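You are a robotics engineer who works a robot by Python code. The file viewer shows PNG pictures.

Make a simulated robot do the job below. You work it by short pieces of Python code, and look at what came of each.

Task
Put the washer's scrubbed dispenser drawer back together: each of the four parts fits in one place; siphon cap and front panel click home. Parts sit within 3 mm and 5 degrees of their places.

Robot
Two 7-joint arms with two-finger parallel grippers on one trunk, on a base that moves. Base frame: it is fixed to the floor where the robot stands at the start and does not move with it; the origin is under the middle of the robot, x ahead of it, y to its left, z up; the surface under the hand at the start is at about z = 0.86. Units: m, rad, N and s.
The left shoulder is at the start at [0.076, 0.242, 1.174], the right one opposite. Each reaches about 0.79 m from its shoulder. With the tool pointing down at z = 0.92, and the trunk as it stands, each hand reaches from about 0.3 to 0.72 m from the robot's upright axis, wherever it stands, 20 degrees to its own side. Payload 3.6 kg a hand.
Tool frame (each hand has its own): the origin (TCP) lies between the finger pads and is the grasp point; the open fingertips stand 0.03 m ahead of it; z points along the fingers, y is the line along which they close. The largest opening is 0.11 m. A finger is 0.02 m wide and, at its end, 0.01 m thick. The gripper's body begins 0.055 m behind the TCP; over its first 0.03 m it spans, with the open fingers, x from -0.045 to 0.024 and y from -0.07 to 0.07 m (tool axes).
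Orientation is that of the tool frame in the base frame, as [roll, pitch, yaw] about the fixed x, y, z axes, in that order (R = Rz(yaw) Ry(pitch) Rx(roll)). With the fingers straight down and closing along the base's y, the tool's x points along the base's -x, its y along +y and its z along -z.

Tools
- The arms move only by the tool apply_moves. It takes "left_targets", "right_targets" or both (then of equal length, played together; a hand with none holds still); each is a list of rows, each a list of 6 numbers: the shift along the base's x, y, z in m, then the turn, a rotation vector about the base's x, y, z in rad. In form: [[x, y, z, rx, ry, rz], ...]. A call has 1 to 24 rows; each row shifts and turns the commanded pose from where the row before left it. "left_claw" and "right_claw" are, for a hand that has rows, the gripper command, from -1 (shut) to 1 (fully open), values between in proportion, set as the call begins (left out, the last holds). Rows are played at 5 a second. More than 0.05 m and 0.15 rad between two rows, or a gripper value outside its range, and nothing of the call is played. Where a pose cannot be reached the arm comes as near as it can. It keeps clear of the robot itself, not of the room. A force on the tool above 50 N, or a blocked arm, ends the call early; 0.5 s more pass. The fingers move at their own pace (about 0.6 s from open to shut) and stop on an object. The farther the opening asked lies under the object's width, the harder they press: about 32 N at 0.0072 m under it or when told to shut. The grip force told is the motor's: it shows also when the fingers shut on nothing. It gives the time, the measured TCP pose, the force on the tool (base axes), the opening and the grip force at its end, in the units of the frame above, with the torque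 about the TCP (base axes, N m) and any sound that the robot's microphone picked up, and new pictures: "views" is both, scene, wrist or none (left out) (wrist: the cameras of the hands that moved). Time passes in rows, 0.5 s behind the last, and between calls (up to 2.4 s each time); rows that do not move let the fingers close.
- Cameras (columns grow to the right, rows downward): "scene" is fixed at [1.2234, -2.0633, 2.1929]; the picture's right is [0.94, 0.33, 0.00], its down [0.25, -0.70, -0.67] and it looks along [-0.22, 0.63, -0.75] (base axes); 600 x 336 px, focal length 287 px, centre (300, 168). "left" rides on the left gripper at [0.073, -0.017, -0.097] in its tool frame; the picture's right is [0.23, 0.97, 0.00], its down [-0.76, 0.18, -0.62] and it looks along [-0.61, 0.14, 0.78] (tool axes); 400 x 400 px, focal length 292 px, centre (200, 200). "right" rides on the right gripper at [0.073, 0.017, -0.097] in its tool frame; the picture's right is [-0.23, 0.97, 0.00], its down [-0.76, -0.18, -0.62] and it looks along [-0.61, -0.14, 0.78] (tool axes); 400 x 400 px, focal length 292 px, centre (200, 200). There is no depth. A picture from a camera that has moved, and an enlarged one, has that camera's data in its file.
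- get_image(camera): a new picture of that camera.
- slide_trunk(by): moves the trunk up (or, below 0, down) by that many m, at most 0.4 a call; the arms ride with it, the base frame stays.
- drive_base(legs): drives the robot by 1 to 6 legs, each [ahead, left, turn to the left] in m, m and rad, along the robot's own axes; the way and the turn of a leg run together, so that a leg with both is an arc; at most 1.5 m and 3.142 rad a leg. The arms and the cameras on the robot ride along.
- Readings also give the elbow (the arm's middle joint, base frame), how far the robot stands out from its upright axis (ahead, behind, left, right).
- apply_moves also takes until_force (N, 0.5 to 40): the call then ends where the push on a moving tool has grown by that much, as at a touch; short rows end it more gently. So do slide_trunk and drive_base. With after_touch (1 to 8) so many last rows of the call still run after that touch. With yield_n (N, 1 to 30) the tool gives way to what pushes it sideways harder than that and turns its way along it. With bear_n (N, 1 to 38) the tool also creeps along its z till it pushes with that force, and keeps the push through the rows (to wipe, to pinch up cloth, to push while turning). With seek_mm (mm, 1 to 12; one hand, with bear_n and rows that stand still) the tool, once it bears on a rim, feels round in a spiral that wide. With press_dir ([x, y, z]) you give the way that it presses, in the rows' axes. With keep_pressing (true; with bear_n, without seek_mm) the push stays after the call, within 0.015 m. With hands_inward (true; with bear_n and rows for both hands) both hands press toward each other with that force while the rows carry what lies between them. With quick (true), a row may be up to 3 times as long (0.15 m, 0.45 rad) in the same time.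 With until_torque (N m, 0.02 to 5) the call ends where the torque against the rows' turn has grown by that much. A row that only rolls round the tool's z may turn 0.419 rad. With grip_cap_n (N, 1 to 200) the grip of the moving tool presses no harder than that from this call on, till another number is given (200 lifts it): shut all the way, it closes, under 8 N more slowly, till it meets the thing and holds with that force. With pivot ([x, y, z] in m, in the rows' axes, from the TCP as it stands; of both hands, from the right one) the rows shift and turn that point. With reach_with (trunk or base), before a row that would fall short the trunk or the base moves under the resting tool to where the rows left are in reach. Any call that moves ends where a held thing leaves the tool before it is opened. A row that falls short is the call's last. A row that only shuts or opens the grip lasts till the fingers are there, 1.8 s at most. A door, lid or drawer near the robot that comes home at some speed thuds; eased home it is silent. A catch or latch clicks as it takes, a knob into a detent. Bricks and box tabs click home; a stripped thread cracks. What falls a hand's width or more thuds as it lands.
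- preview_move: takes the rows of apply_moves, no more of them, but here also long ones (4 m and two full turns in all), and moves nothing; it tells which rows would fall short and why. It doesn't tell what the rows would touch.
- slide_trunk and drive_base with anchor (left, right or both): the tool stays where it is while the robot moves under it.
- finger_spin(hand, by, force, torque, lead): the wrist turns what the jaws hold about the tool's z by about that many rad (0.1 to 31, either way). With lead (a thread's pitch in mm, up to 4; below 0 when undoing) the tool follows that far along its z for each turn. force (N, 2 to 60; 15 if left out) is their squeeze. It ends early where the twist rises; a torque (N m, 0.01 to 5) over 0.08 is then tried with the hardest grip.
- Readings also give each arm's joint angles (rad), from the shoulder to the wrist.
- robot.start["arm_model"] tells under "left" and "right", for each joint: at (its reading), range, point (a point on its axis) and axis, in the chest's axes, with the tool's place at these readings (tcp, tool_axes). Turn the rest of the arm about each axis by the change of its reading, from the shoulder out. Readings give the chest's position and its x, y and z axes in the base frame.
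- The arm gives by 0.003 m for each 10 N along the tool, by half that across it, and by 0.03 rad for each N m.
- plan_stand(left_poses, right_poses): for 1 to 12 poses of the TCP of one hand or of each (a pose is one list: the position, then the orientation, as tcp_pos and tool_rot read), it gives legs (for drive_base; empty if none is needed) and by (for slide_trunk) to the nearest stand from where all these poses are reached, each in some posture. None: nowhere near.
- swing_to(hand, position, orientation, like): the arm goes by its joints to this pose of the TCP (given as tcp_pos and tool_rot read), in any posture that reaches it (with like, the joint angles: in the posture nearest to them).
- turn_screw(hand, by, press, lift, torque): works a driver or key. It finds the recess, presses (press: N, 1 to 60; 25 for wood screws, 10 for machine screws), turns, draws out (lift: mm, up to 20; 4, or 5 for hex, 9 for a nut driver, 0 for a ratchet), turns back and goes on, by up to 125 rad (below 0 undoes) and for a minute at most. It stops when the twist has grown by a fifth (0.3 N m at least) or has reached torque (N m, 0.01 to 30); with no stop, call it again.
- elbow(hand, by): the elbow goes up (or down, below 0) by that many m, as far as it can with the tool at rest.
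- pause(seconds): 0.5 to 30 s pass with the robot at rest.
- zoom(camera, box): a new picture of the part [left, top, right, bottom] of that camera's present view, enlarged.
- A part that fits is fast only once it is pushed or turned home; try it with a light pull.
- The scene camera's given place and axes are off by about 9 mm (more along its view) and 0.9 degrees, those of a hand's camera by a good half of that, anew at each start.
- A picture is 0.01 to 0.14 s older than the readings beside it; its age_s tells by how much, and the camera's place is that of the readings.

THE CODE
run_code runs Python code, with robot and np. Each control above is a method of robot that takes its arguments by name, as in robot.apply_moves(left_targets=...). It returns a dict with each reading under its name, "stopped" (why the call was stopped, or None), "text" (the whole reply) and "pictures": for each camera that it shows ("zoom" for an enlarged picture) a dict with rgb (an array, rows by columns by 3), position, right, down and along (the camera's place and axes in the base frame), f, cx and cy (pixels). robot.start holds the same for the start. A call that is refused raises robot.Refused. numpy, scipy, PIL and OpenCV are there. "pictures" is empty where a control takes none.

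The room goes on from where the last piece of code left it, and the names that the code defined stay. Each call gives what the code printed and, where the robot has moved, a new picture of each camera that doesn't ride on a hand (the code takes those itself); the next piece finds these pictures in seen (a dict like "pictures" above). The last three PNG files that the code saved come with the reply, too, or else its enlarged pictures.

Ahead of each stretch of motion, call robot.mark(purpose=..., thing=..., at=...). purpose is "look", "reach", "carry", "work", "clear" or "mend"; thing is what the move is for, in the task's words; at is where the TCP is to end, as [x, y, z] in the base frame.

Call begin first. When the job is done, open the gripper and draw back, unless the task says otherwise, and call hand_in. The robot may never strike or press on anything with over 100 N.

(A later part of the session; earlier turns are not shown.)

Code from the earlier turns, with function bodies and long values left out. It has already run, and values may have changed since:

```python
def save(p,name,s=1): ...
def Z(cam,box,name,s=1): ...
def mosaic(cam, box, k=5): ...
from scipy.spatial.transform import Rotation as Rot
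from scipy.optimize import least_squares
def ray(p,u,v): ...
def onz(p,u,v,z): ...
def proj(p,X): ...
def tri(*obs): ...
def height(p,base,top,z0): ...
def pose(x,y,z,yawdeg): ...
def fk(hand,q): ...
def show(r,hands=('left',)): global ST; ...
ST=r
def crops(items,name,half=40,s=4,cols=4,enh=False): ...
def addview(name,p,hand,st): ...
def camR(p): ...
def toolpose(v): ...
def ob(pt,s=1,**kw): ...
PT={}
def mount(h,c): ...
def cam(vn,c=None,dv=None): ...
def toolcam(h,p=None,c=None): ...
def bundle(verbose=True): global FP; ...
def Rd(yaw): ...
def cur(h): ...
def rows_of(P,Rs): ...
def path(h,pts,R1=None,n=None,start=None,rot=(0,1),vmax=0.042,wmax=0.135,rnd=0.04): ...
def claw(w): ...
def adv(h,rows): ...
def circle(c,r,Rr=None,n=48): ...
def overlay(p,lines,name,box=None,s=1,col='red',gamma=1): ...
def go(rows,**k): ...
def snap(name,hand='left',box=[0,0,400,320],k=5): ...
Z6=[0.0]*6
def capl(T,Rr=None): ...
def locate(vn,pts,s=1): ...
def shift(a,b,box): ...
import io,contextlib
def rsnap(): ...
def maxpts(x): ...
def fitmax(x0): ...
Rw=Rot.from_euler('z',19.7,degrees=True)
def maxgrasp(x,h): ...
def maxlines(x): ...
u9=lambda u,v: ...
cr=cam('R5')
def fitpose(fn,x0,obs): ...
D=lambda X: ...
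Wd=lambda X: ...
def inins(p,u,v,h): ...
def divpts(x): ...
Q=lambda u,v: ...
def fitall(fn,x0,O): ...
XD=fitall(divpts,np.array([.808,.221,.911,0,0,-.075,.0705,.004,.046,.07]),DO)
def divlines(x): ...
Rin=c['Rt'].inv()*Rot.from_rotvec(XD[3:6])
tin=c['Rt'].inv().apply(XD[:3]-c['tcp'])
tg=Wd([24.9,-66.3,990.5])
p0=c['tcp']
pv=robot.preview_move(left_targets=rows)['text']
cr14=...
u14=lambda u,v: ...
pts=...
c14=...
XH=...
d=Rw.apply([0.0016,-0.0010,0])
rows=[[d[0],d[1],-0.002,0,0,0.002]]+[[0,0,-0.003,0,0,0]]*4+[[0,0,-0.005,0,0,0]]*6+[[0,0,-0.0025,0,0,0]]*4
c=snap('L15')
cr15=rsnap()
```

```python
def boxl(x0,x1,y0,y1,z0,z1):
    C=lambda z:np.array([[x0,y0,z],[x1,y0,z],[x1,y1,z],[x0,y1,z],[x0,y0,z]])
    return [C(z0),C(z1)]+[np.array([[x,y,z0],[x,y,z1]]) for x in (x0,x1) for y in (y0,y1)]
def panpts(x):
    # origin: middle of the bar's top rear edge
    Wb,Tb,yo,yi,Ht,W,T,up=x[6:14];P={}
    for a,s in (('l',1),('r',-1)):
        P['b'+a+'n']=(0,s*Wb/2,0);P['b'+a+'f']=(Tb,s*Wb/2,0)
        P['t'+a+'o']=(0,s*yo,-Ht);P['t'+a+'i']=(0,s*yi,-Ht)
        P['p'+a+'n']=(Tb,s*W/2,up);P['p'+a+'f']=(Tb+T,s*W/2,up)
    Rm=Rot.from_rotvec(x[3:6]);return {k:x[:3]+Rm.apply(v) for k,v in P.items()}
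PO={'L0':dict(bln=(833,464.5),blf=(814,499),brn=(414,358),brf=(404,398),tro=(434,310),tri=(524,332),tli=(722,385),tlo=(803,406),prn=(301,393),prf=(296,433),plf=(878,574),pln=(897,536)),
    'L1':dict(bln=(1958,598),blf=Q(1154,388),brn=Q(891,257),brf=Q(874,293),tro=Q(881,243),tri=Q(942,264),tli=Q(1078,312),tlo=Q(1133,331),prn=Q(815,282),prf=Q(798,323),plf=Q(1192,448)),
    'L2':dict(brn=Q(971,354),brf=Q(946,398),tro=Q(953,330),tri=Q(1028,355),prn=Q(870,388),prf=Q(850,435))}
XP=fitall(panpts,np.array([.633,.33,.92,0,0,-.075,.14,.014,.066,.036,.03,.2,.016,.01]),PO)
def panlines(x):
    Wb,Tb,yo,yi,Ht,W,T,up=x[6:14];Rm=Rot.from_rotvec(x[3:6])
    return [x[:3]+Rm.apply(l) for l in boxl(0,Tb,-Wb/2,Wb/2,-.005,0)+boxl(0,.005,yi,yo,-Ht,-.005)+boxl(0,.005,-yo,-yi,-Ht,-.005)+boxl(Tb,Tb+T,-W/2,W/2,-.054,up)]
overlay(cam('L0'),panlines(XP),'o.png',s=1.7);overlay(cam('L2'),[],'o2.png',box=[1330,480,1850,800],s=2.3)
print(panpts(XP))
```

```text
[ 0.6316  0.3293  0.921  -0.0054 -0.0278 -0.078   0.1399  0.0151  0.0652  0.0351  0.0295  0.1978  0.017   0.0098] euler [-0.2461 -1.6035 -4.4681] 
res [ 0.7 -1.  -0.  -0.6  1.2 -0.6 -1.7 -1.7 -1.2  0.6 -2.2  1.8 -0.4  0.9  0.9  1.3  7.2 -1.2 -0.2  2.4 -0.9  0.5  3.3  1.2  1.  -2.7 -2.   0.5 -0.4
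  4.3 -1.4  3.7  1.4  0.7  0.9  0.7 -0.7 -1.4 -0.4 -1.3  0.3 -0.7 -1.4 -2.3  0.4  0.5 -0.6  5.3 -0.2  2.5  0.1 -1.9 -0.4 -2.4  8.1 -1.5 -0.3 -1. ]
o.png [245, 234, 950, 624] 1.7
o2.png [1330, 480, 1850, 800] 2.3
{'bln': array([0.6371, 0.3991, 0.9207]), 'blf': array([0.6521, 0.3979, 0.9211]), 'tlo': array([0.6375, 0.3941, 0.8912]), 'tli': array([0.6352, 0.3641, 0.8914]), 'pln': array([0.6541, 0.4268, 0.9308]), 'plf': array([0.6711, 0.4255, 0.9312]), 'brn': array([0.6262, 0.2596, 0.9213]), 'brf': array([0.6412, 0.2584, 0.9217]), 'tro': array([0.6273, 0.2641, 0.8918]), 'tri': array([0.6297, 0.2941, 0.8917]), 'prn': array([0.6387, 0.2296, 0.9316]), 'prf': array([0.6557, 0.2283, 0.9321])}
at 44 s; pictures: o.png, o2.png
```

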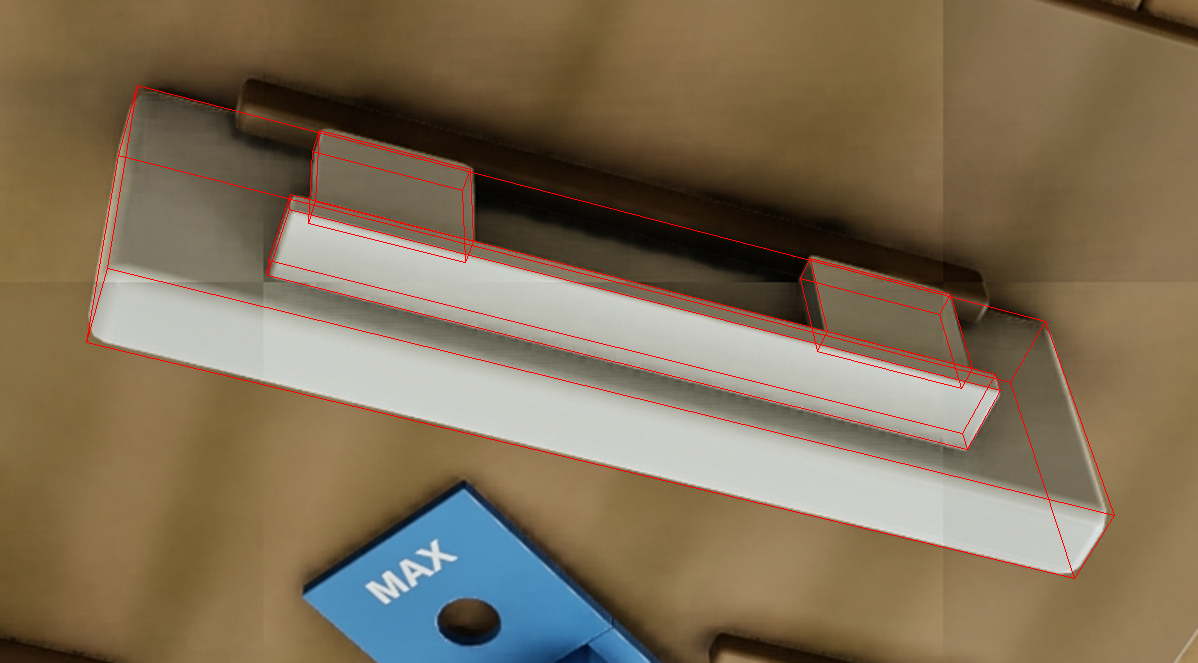

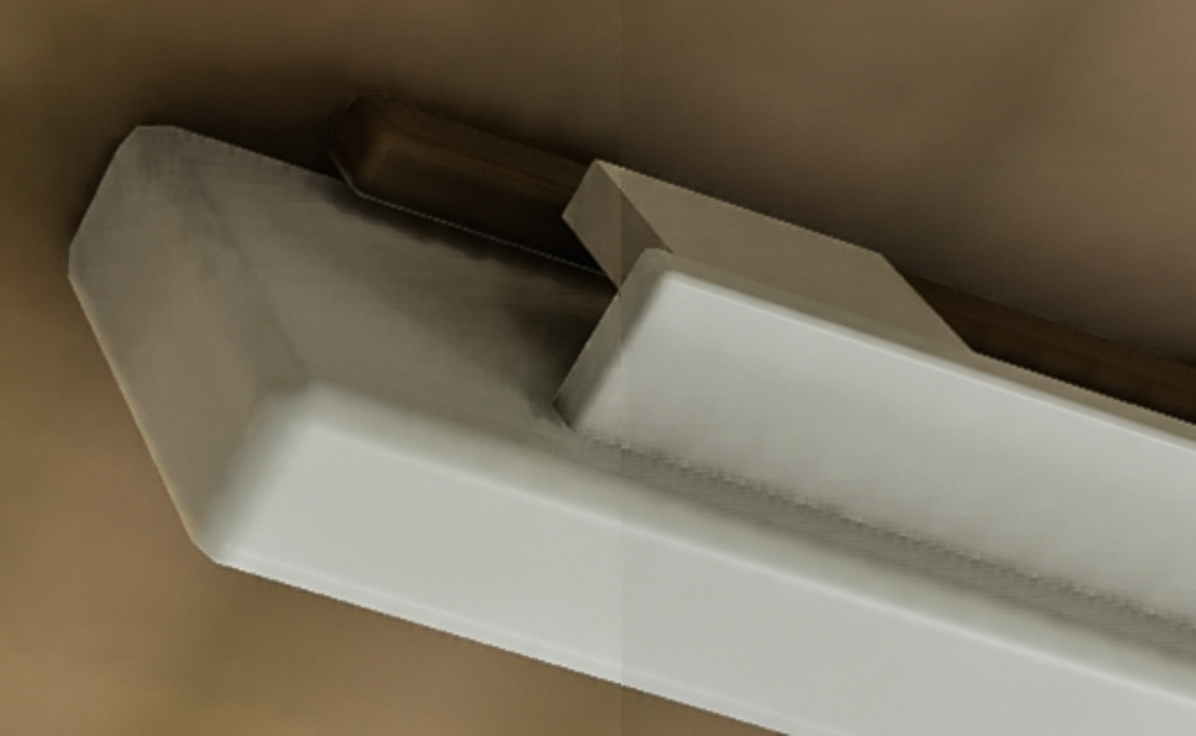

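```python
p0=cur('left')[0]
robot.mark(purpose='clear',thing='divider',at=[p0[0],p0[1],0.975])
go([Z6,[0,0,0.006,0,0,0],[0,0,0.016,0,0,0],[0,0,0.016,0,0,0]],left_claw=claw(0.032))
tg=[0.6551,0.3275,0.982]
robot.mark(purpose='reach',thing='front panel',at=tg)
go(path('left',[[0.675,-0.14,1.0],[0.655,0.315,1.0],tg],Rd(-94.45),start=(cur('left')[0],Rd(-70.3))))
c=snap('L16');cr16=rsnap();print(c['tcp'],c['Rt'].as_euler('xyz'))
save(c,'L16.png',0.6);overlay(c,panlines(XP),'o.png',box=[650,0,1400,1250],s=1,gamma=0.9);save(cr16,'R16.png',0.8)
```

```text
t 45.9 stopped: None
left [ 0.6752 -0.1781  0.9757] [-3.136 -0.006  1.912] F [0.1, -0.4, -0.6] M [-0.01, 0.04, 0.0] w 0.0322 g 0.0 
   q [2.159, -0.024, -1.684, 1.333, 2.512, -1.864, 0.696] elbow [0.5818, 0.1, 1.1697]
left joints allow a turn about the tool's z of : [4.363, -2.618]
t 49.3 stopped: None
left [0.6553 0.3275 0.9784] [-3.138 -0.004  1.494] F [-0.1, 0.5, 0.8] M [0.01, -0.02, 0.0] w 0.0322 g 0.1 
   q [2.082, 1.299, -1.552, 1.751, 2.512, -2.285, -0.353] elbow [0.3944, 0.4266, 1.099]
left joints allow a turn about the tool's z of : [2.967, -3.491]
[0.6546 0.3271 0.979 ] [-3.1373 -0.0027  1.4949]
o.png [650, 0, 1400, 1250] 1
at 49 s; pictures: scene, L16.png, o.png, R16.png
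```

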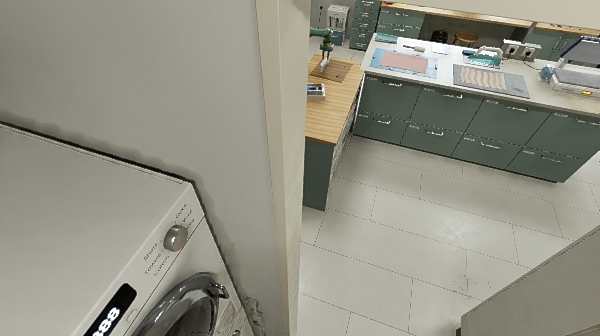

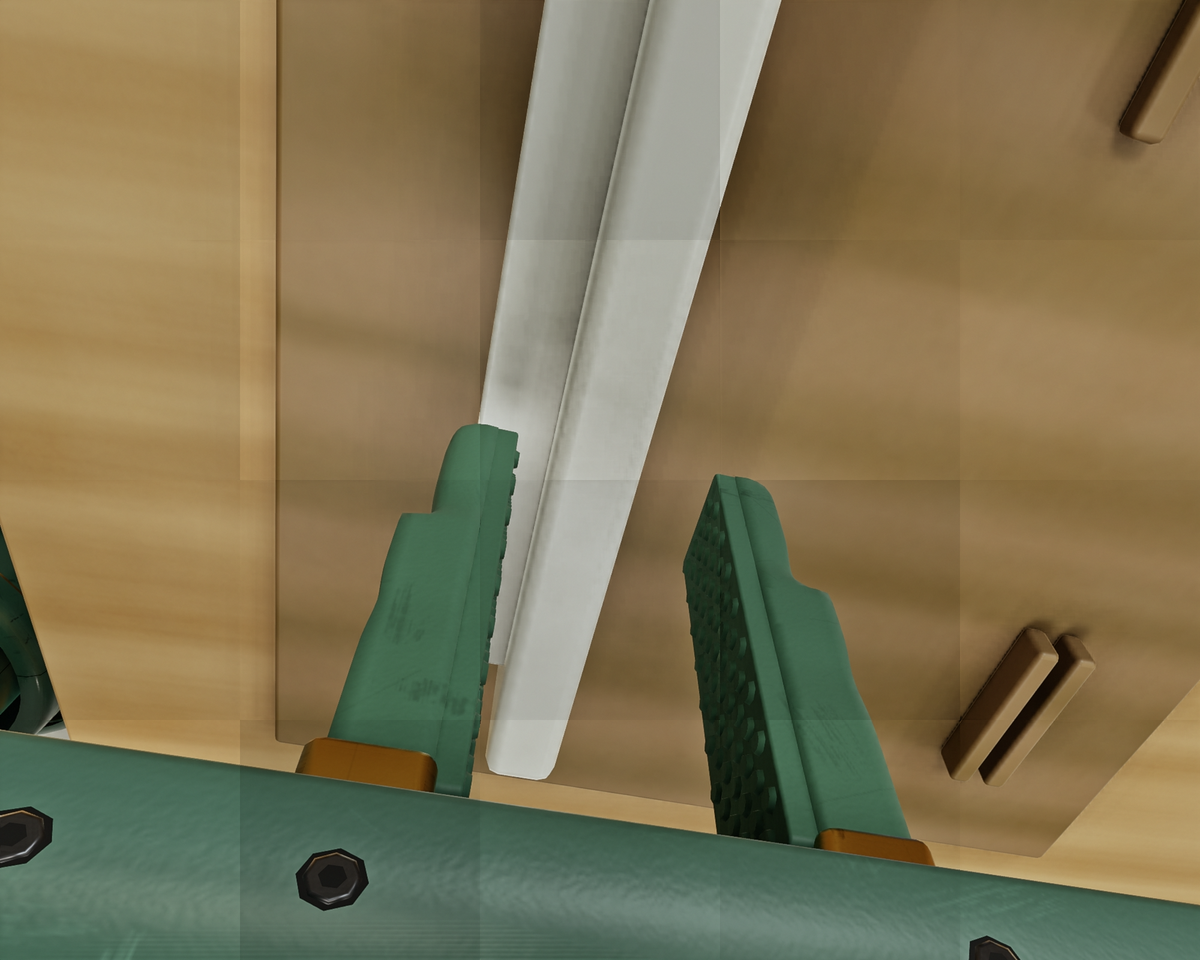

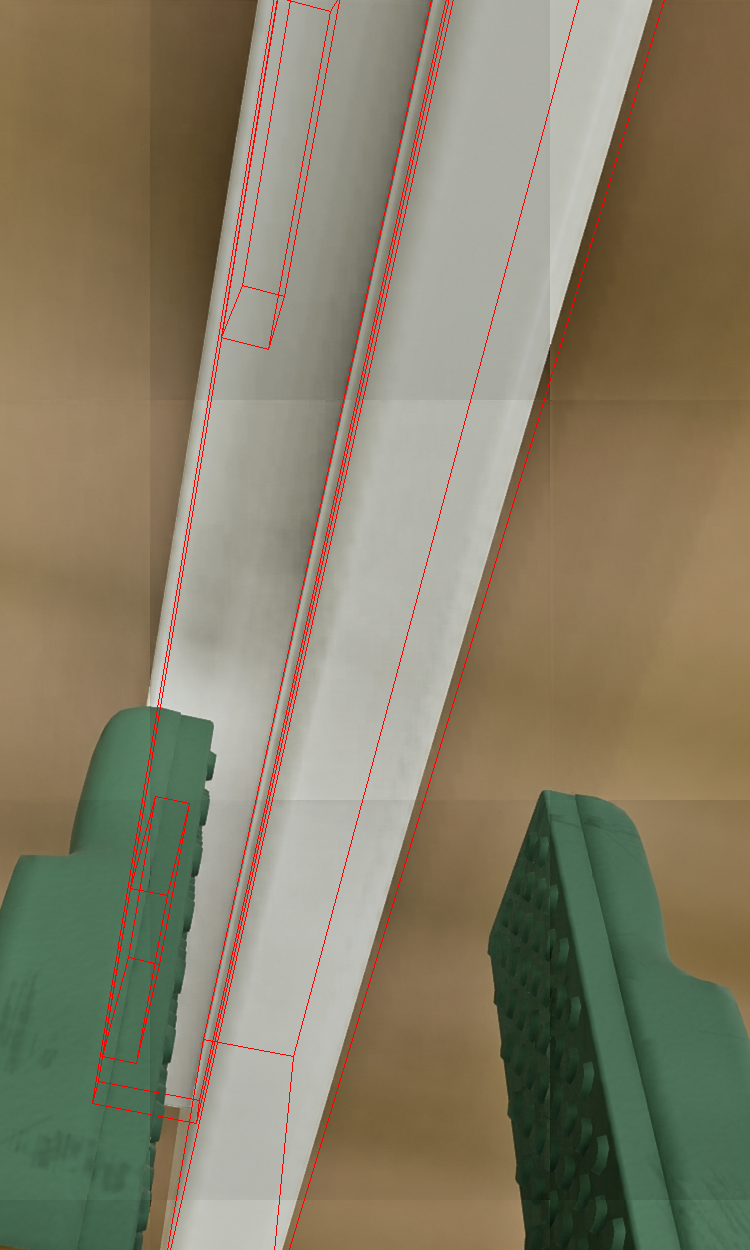

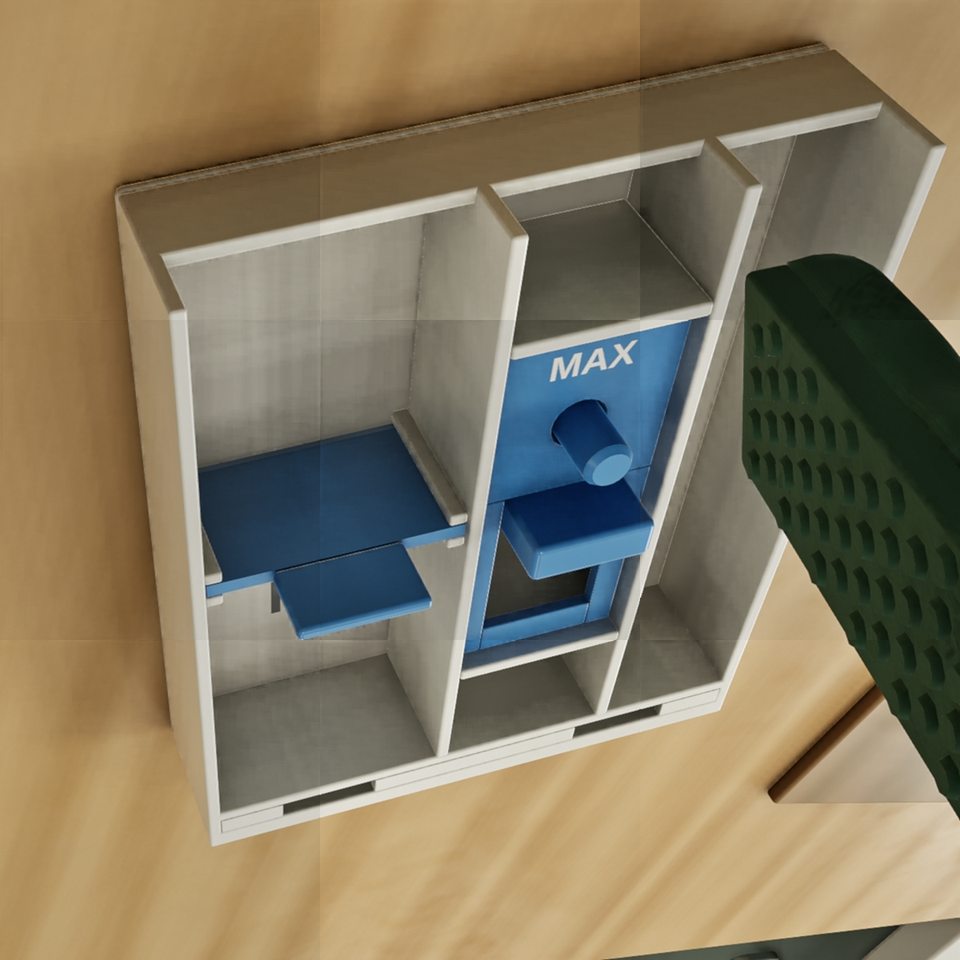

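```python
c=locate('L16',dict(matA=Q(279,741),matB=Q(1041,857)))
e=[onz(c,*Q(*uv),0.930) for uv in ((649,0),(781,0),(507,660),(576,700))];print(e)
m0=(e[0]+e[1])/2;hd=np.mean([np.arctan2(*(e[0]-e[2])[[1,0]]),np.arctan2(*(e[1]-e[3])[[1,0]])]);print(np.degrees(hd))
xc=m0[0]+(0.3278-m0[1])/np.tan(hd);print('centre x',xc,'tcp',c['tcp'],'end',onz(c,*Q(520,777),0.931),'bar end',onz(c,*Q(497,665),0.921))
assert abs(xc-0.6545)<0.002 and abs(np.degrees(hd)-85.55)<0.6
pg=np.array([xc,0.3278,0.9513])
robot.mark(purpose='reach',thing='front panel',at=list(pg))
go(path('left',[pg],Rd(np.degrees(hd)-180),n=3,start=(c['tcp'],Rd(-94.4))),until_force=3)
go([Z6],left_claw=-1)
c=snap('L17');print(c['tcp'],c['Rt'].as_euler('xyz'))
save(c,'L17.png',0.6)
```

```text
L16 dv [ 0.8314  0.0989  0.8945 -0.2585 -0.9108  0.0955] res [-0.  -0.4  0.7  1. ]
[array([0.651, 0.397, 0.93 ]), array([0.6693, 0.3997, 0.93  ]), array([0.6416, 0.2697, 0.93  ]), array([0.6589, 0.2595, 0.93  ])]
85.75685175885292
centre x 0.6549414731689589 tcp [0.6554 0.3272 0.9799] end [0.6482 0.2311 0.931 ] bar end [0.6393 0.2595 0.921 ]
t 50.9 stopped: None
left [0.6542 0.3284 0.9518] [-3.137 -0.004  1.494] F [0.8, 0.2, 1.0] M [0.01, 0.06, 0.0] w 0.0322 g 0.0 
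   q [2.004, 1.325, -1.543, 1.778, 2.414, -2.182, -0.419] elbow [0.387, 0.4294, 1.089]
left joints allow a turn about the tool's z of : [2.967, -3.491]
t 51.5 stopped: None
left [0.6558 0.3276 0.9528] [-3.135 -0.004  1.494] F [-0.1, 0.0, 0.1] M [-0.02, 0.01, 0.02] w 0.0174 g 31.5 
   q [2.005, 1.321, -1.543, 1.777, 2.416, -2.185, -0.419] elbow [0.392, 0.4281, 1.0899]
left_mean force : [0.29, 0.33, -0.04]
right_mean force : [-0.09, 0.05, 0.48]
left joints allow a turn about the tool's z of : [2.967, -3.491]
[0.6544 0.3278 0.9528] [-3.1353 -0.0042  1.4948]
at 52 s; pictures: scene, L17.png
```

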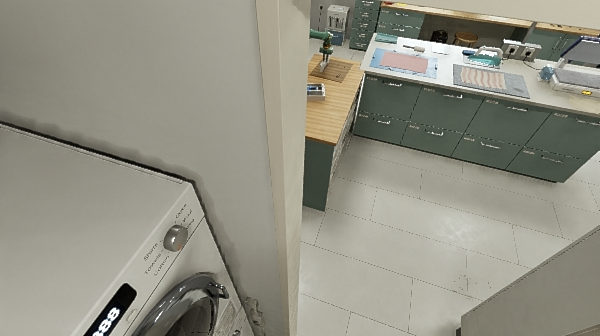

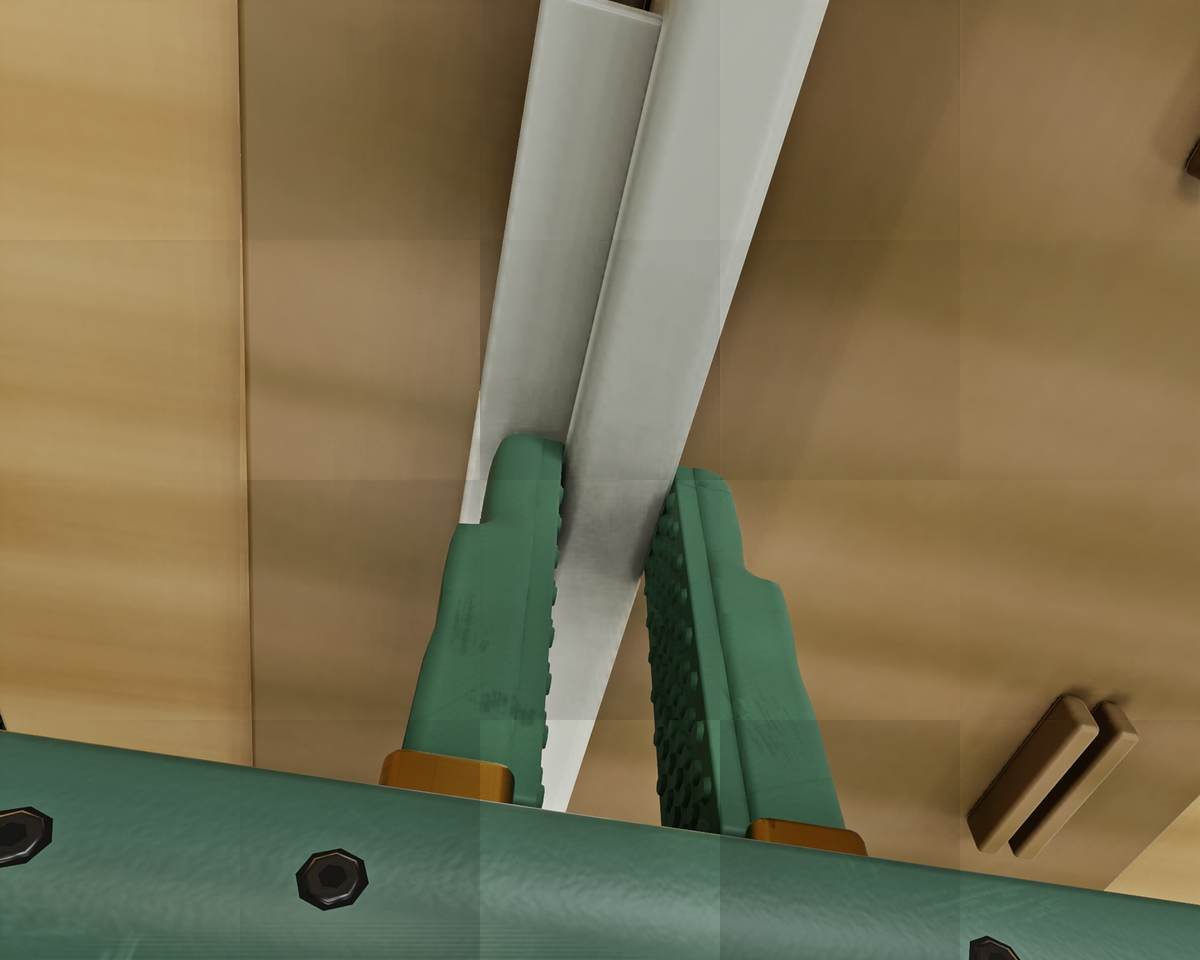

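```python
c17=c;p0=c['tcp'];tg=Wd([156.2,-15.6,1001])
robot.mark(purpose='carry',thing='front panel',at=list(tg))
rows=path('left',[[p0[0],p0[1],1.03],[tg[0],tg[1],1.03],tg],Rd(-70.3),start=(p0,Rd(-94.35)),rot=(0.15,0.85),rnd=0.035,vmax=0.036)
pv=robot.preview_move(left_targets=rows)['text'];print(len(rows),pv)
if 'every row' in pv:
    go(rows)
    c=snap('L18')
    with contextlib.redirect_stdout(io.StringIO()): cr18=mosaic('right',[160,60,360,326],6)
    addview('R18',cr18,'right',ST);print(c['tcp'],c['Rt'].as_euler('xyz'),tg)
    save(c,'L18.png',0.6);overlay(cr18,[],'R18.png',box=[200,750,1100,1300],s=1.4)
    print(shift(cr14,cr18,[100,180,390,395]),shift(cr14,cr18,[850,30,1190,300]))
```

```text
17 every row is in reach
t 55.4 stopped: None
left [ 0.7812 -0.0877  0.9993] [-3.139 -0.002  1.915] F [-0.9, 0.4, -0.7] M [-0.01, -0.04, 0.03] w 0.0172 g 32.1 
   q [2.117, 0.07, -1.658, 1.0, 2.531, -2.051, 0.394] elbow [0.5886, 0.1227, 1.149]
left joints allow a turn about the tool's z of : [3.84, -2.793]
[ 0.7812 -0.0879  0.9996] [-3.139  -0.0021  1.9159] [ 0.7813 -0.0863  1.001 ]
R18.png [200, 750, 1100, 1300] 1.4
[0.2791 6.2642] [-1.9097  5.0931]
at 55 s; pictures: scene, L18.png, R18.png
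```

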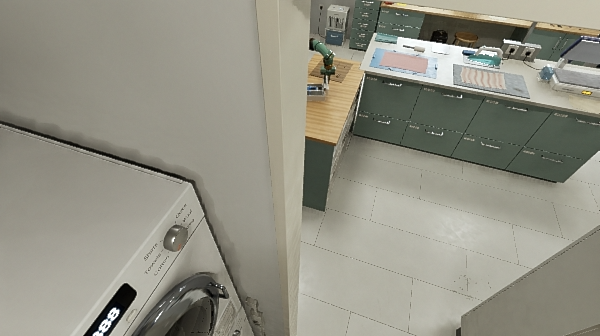

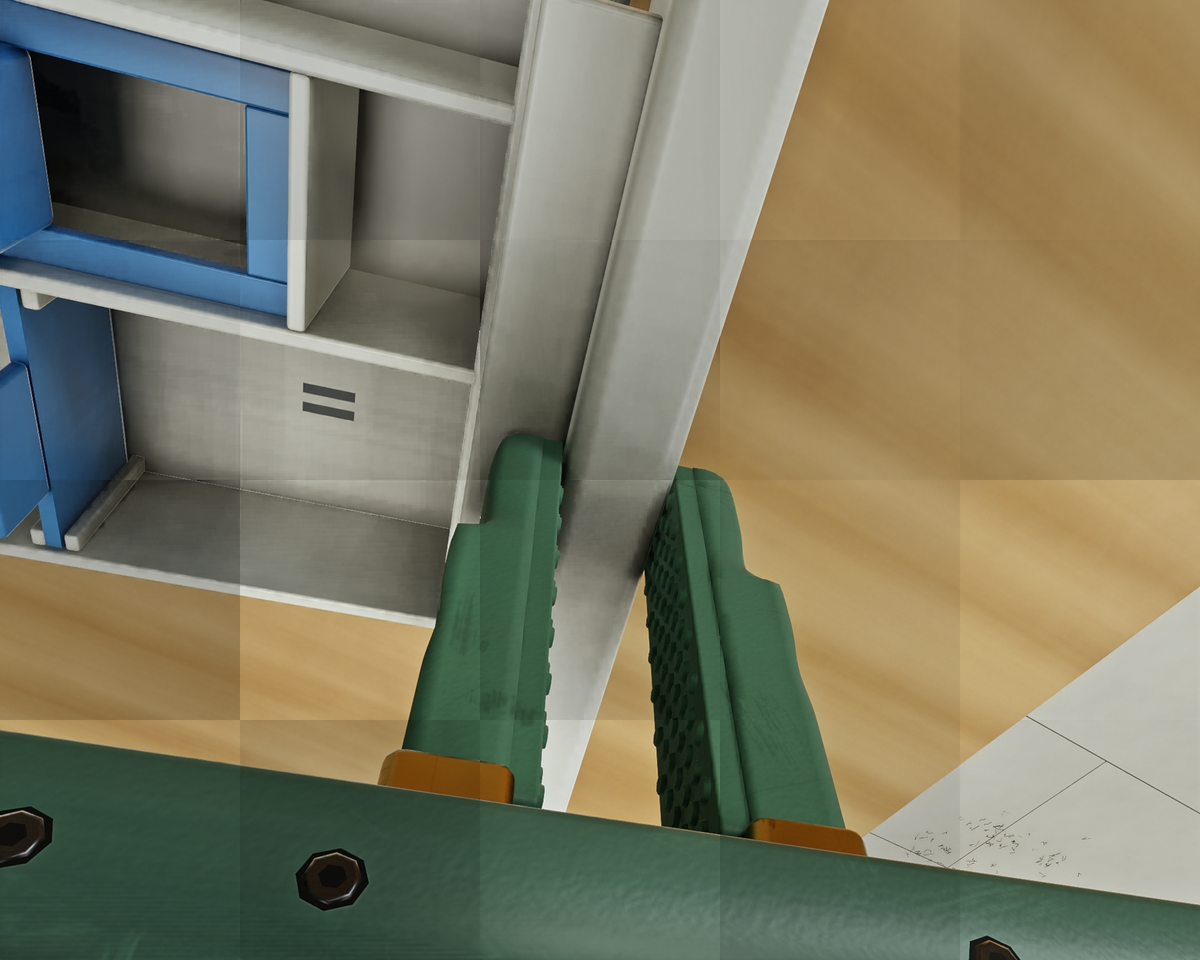

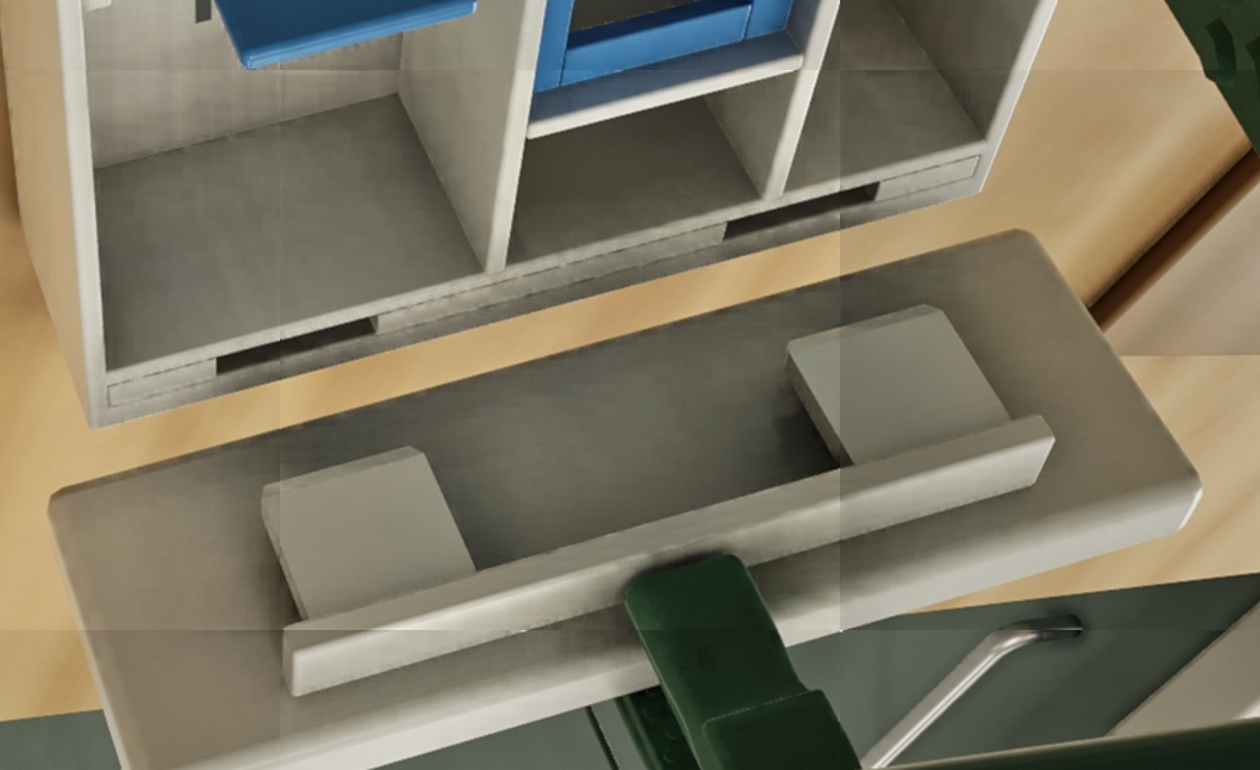

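```python
u18=lambda u,v:(200+u/1.4,750+v/1.4)
pts={k:u18(*v) for k,v in dict(fr=(93,430),fri=(109,406),frn=(107,386),s1d=(217,377),s1c=(378,333),s2d=(723,240),s2c=(876,200),fl=(979,192),fli=(975,175),c2d=(529,139),c2c=(802,68)).items()};pts.update(nr=(213.3,388.3),nl=(1184,181))
c18=locate('R18',pts)
c=locate('L18',{k:Q(*v) for k,v in dict(m1=(302,411),m2=(355,394),c2c=(308,77),c2d=(305,333),rb=(65,534)).items()})
def pp(x):
    Wb,Tb,yo,yi,Ht,xo=x[6:12];P={}
    for a,s in (('l',1),('r',-1)):
        P['b'+a+'n']=(0.0004,s*Wb/2,-0.0004);P['b'+a+'f']=(Tb,s*Wb/2,0);P['t'+a+'o']=(xo,s*yo,-Ht);P['t'+a+'i']=(xo,s*yi,-Ht)
        P['e'+a]=(0,s*.07,-0.001);P['n'+a]=(Tb,s*.07,0.007);P['f'+a]=(Tb+.018,s*.07,0.0075)
    Rm=Rot.from_rotvec(x[3:6]);return {k:x[:3]+Rm.apply(v) for k,v in P.items()}
RO={k:u18(*v) for k,v in dict(tro=(265,497),tri=(426,455),tli=(790,353),tlo=(942,311),bln=(1055,440),blf=(1034,485),brn=(294,648),brf=(294,697)).items()}
LL=dict(e=[Q(541,0),Q(459,522)],n=[Q(665,0),Q(566,440)],f=[Q(829,0),Q(566,810)])
cs={n:cam(n) for n in PO}
def ld(p,A,B,uv):
    a,b=proj(p,A),proj(p,B);t=(b-a)/np.linalg.norm(b-a);w=np.array(uv)-a;return t[0]*w[1]-t[1]*w[0]
def res(x):
    P1=pp(np.r_[x[:3],0,0,x[3],x[10:]]);P2=pp(np.r_[x[4:10],x[10:]])
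    o=[proj(cs[n],P1[k])-uv for n in PO for k,uv in PO[n].items() if k[0]!='p']
    o+=[proj(c18,P2[k])-uv for k,uv in RO.items()]
    o+=[[ld(c,P2[k+'l'],P2[k+'r'],uv)/2 for k in LL for uv in LL[k]],(proj(c,P2['blf'])-Q(661,18))/3]
    return np.concatenate(o)
s=least_squares(res,np.r_[XP[:3],-.076,.758,-.096,.968,0,0,.344,.14,.015,.065,.035,.0295,.0005],x_scale=.001,loss='soft_l1',f_scale=2)
print(s.x,np.round(s.fun[-24:],1));XH=s.x[4:];print('euler',Rot.from_rotvec(XH[3:6]).as_euler('xyz',degrees=True))
for k,v in pp(XH).items(): print(k,D(v))
for k in ('s1d','s1c','s2d','s2c','frn','fri','fli','fr','fl'): print(k,D(PT[k]))
print('in tool',(c['Rt'].inv()*Rot.from_rotvec(XH[3:6])).as_euler('xyz',degrees=True),c['Rt'].inv().apply(XH[:3]-c['tcp']))
print('inner wall',[D(onz(c,*Q(*uv),0.9075)) for uv in ((472,384),(510,124),(446,560))])
print('slots by right cam',[D(onz(c18,*u18(*uv),0.9084)) for uv in ((217,359),(217,377),(378,333),(378,316),(727,223),(723,240),(876,200),(880,183))])
```

```text
R18 dv [-0.6396  0.4396  0.1941 -0.1319  0.4247  0.8089] res [-0.5  0.1  0.4  0.5  0.9 -0.5 -0.4  0.2  0.1  0.5  0.1  1.1 -0.9 -0.1  0.6 -1.1 -0.  -1.  -0.9 -1.1 -0.2  0.1  0.1  0.8  1.  -0.3]
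L18 dv [-0.8507  0.8007 -0.3969  0.2398 -0.0999  1.105 ] res [-0.8  1.9  2.  -0.2 -2.7 -0.1 -0.1 -2.9  3.4  0.2]
[ 0.6312  0.3292  0.9219 -0.0797  0.758  -0.0959  0.9674  0.0057 -0.0393  0.3425  0.1394  0.015   0.0649  0.0349  0.0306  0.0014] [-1.7  0.9 -1.1 -0.6  0.3  1.   0.6  1.3  0.6 -2.7  1.9 -1.  -0.6  2.1 -0.8 -1.5 -0.3 -0.4  1.9 -0.2 -0.2 -0.4  0.2 -0.7]
euler [-0.0595 -2.2626 19.6251]
bln [131.6  52.9 966.9]
blf [146.2  52.9 967.9]
tlo [133.7  48.1 936.8]
tli [133.7  18.1 936.8]
el [131.2  53.2 966.3]
nl [145.9  53.2 974.9]
fl [163.8  53.2 976.1]
brn [131.4 -86.5 967.1]
brf [146.  -86.5 968. ]
tro [133.5 -81.8 936.9]
tri [133.6 -51.8 936.9]
er [131.  -86.8 966.4]
nr [145.7 -86.8 975. ]
fr [163.7 -86.8 976.2]
s1d [136.9 -81.2 908.7]
s1c [136.2 -50.  909. ]
s2d [136.6  18.7 908.6]
s2c [136.9  50.  908.1]
frn [ 130.4 -101.5  908.5]
fri [ 137.3 -101.6  908.7]
fli [136.7  70.7 908.3]
fr [ 144.  -105.   908.5]
fl [144.2  74.  907.7]
in tool [179.8089   2.4038  90.2073] [-0.0008 -0.024   0.0318]
inner wall [array([126.8, -29.3, 907.5]), array([126.6,  25.7, 907.5]), array([126.8, -80.7, 907.5])]
slots by right cam [array([131.3, -81. , 908.4]), array([137.4, -81. , 908.4]), array([136.9, -49.8, 908.4]), array([131.2, -50.1, 908.4]), array([130.9,  18.6, 908.4]), array([136.4,  18.7, 908.4]), array([136.6,  50.1, 908.4]), array([131. ,  49.6, 908.4])]
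at 55 s; pictures: none, as the robot has not moved
```

```python
robot.mark(purpose='carry',thing='front panel',at=[0.780,-0.087,0.976])
go([[-0.0002,0.0002,-0.006,0,0,0],[-0.0005,0.0002,-0.011,0,0,0.001],[-0.0003,0.0001,-0.006,0,0,0]])
c=snap('L19')
with contextlib.redirect_stdout(io.StringIO()): cr19=mosaic('right',[160,60,360,326],6)
print(c['tcp'],c['Rt'].as_euler('xyz'))
save(c,'L19.png',0.6);overlay(cr19,[],'R19.png',box=[200,750,1100,1300],s=1.4,gamma=0.8)
print(shift(cr18,cr19,[100,180,390,395]),shift(cr18,cr19,[850,30,1190,300]))
```

```text
t 56.4 stopped: None
left [ 0.7817 -0.0861  0.9765] [-3.138 -0.002  1.915] F [-0.1, 0.2, -1.1] M [0.06, 0.03, 0.01] w 0.0172 g 32.1 
   q [2.075, 0.087, -1.66, 1.038, 2.475, -2.005, 0.386] elbow [0.5915, 0.1301, 1.1444]
left joints allow a turn about the tool's z of : [3.84, -2.967]
[ 0.7812 -0.0862  0.9771] [-3.1371 -0.0018  1.9161]
R19.png [200, 750, 1100, 1300] 1.4
[ 0.1651 -0.0381] [ 0.5849 -0.4095]
at 56 s; pictures: scene, L19.png, R19.png
```

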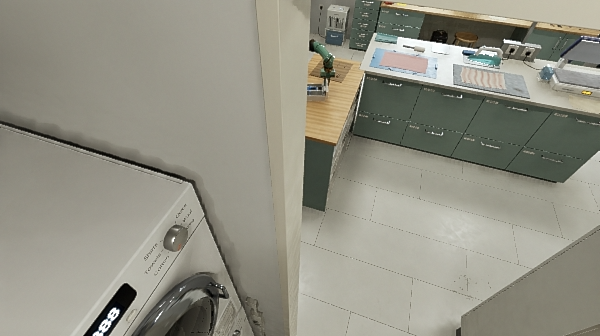

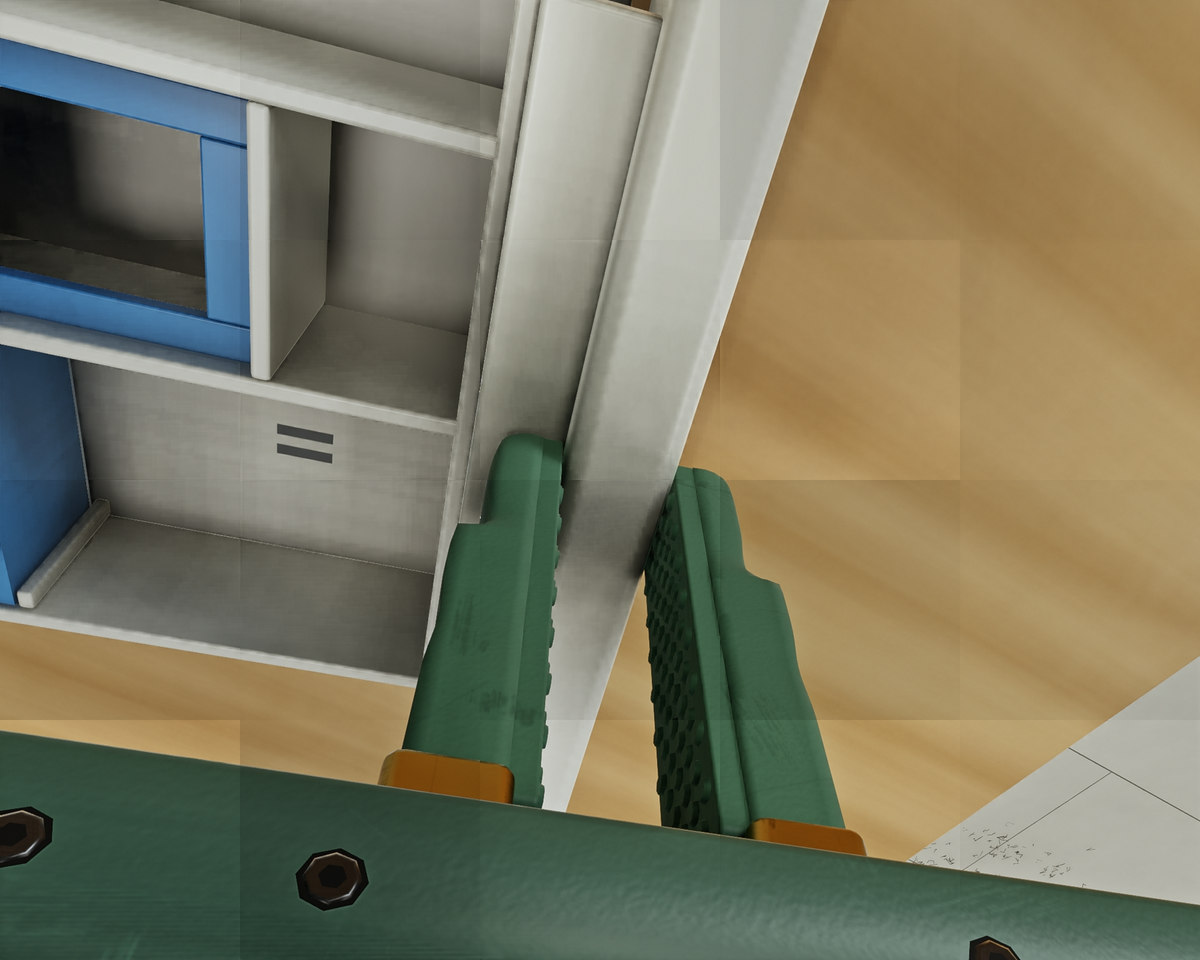

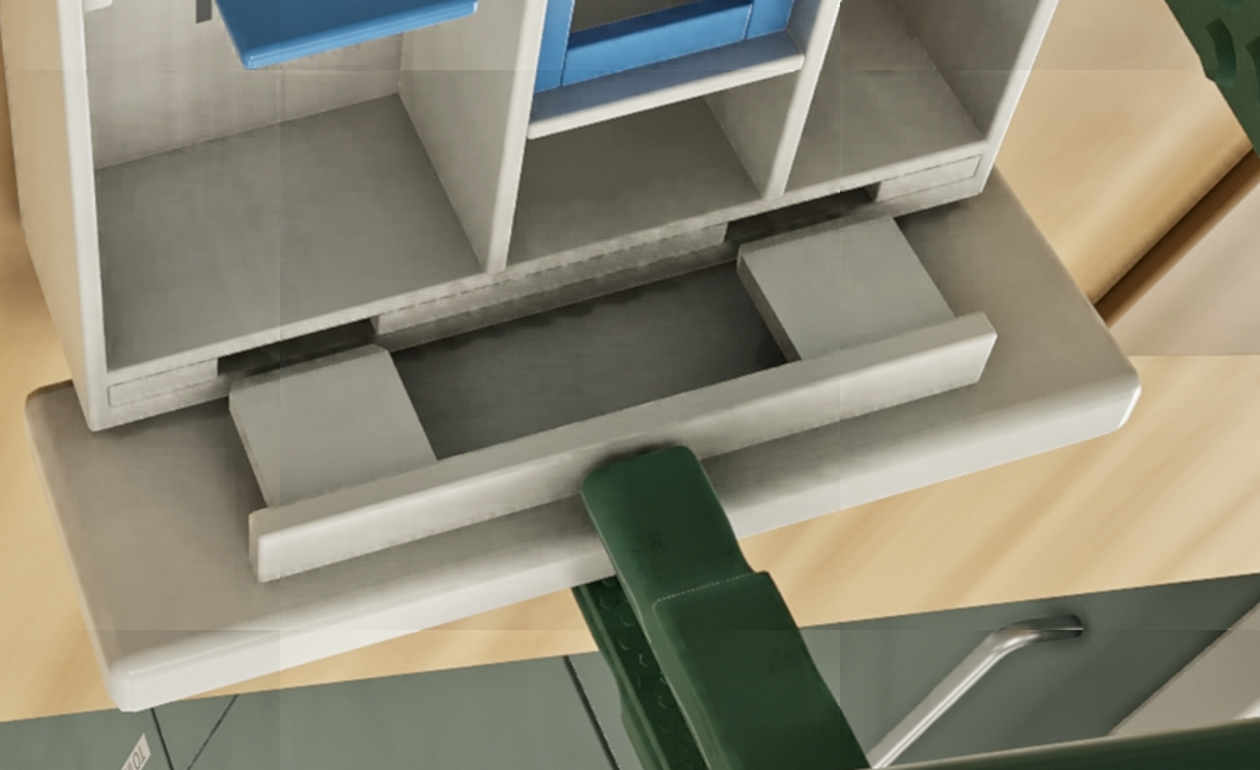

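```python
c=locate('L19',{k:Q(*v) for k,v in dict(m1=(277,453),m2=(334,434),c2c=(269,106),c2d=(272,381)).items()})
c19=dict(c18,rgb=cr19['rgb'],cx=c18['cx']+0.4,cy=c18['cy']+0.2)
RO={k:u18(*v) for k,v in dict(tro=(232,393),tri=(388,351),tli=(741,257),tlo=(890,216),bln=(997,336),blf=(979,381),brn=(260,532),brf=(259,582)).items()}
def res2(x):
    P2=pp(np.r_[x[:3],(Rot.from_euler('xyz',[x[3],-0.005,x[4]])).as_rotvec(),XH[6:]])
    return np.concatenate([proj(c19,P2[k])-uv for k,uv in RO.items()]+[[ld(c,P2[k+'l'],P2[k+'r'],uv)/2 for k in LL for uv in LL[k]],(proj(c,P2['blf'])-Q(661,18))/3])
s=least_squares(res2,[.758,-.095,.945,0,.344],x_scale=.001);x=s.x;print(x,np.degrees(x[3:]),np.round(s.fun,1))
for k,v in pp(np.r_[x[:3],(Rot.from_euler('xyz',[x[3],-0.005,x[4]])).as_rotvec(),XH[6:]]).items(): print(k,D(v))
print('inner wall',[D(onz(c,*Q(*uv),0.9075)) for uv in ((453,435),(493,158),(433,573))],D(c['tcp']))
```

```text
L19 dv [-0.5714  0.9531 -0.1689  0.2092 -0.218   0.5619] res [ 0.4  0.4  2.3  0.5 -3.8  0.2  0.3 -3.5]
[ 0.7583 -0.0944  0.945  -0.0011  0.3427] [-0.0606 19.6332] [-1.  -0.9 -0.2 -0.8  1.7 -1.3  1.3 -0.3  0.5 -1.1  0.1 -0.3 -1.   4.  -0.5 -1.1 -1.  -0.6  2.8  0.6 -0.7 -0.3 -0.5  0.6]
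bln [132.3  54.2 944.6]
blf [146.9  54.2 945.1]
tlo [133.4  49.4 914.4]
tli [133.4  19.4 914.4]
el [131.9  54.5 944. ]
nl [146.9  54.5 952.1]
fl [164.9  54.5 952.6]
brn [132.1 -85.2 944.7]
brf [146.8 -85.2 945.2]
tro [133.3 -80.5 914.5]
tri [133.3 -50.5 914.5]
er [131.7 -85.5 944.1]
nr [146.7 -85.5 952.2]
fr [164.7 -85.5 952.8]
inner wall [array([126.3, -29.6, 907.5]), array([126.5,  25.5, 907.5]), array([126.1, -67. , 907.5])] [156.  -14.4 976.9]
at 56 s; pictures: none, as the robot has not moved
```

```python
d=Rw.apply([-0.0018,-0.0001,0])
robot.mark(purpose='work',thing='front panel',at=[0.7795,-0.0868,0.947])
rows=[[d[0],d[1],-0.001,0,0,0]]+[[0,0,-0.002,0,0,0]]*3+[[0,0,-0.005,0,0,0]]*3+[[0,0,-0.0025,0,0,0]]*5
r=go(rows,until_force=14)
def rs2():
    with contextlib.redirect_stdout(io.StringIO()): return mosaic('right',[160,60,360,326],6)
cr20=rs2();overlay(cr20,[],'R20.png',box=[150,700,1050,1250],s=1.4,gamma=0.8)
print(shift(cr18,cr20,[100,180,390,395]),shift(cr18,cr20,[850,30,1190,300]))
c=snap('L20');save(c,'L20.png',0.6)
```

```text
t 59.0 stopped: None
left [ 0.7797 -0.0869  0.9463] [-3.139 -0.002  1.915] F [3.3, 0.0, 5.8] M [-0.04, 0.15, -0.01] w 0.017 g 31.6 
   q [2.019, 0.105, -1.663, 1.087, 2.396, -1.941, 0.38] elbow [0.5949, 0.1374, 1.1267]
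left joints allow a turn about the tool's z of : [3.84, -2.967]
heard : snap
R20.png [150, 700, 1050, 1250] 1.4
[ 1.5997 -1.0239] [ 2.0443 -1.0286]
at 59 s; pictures: scene, R20.png, L20.png
```

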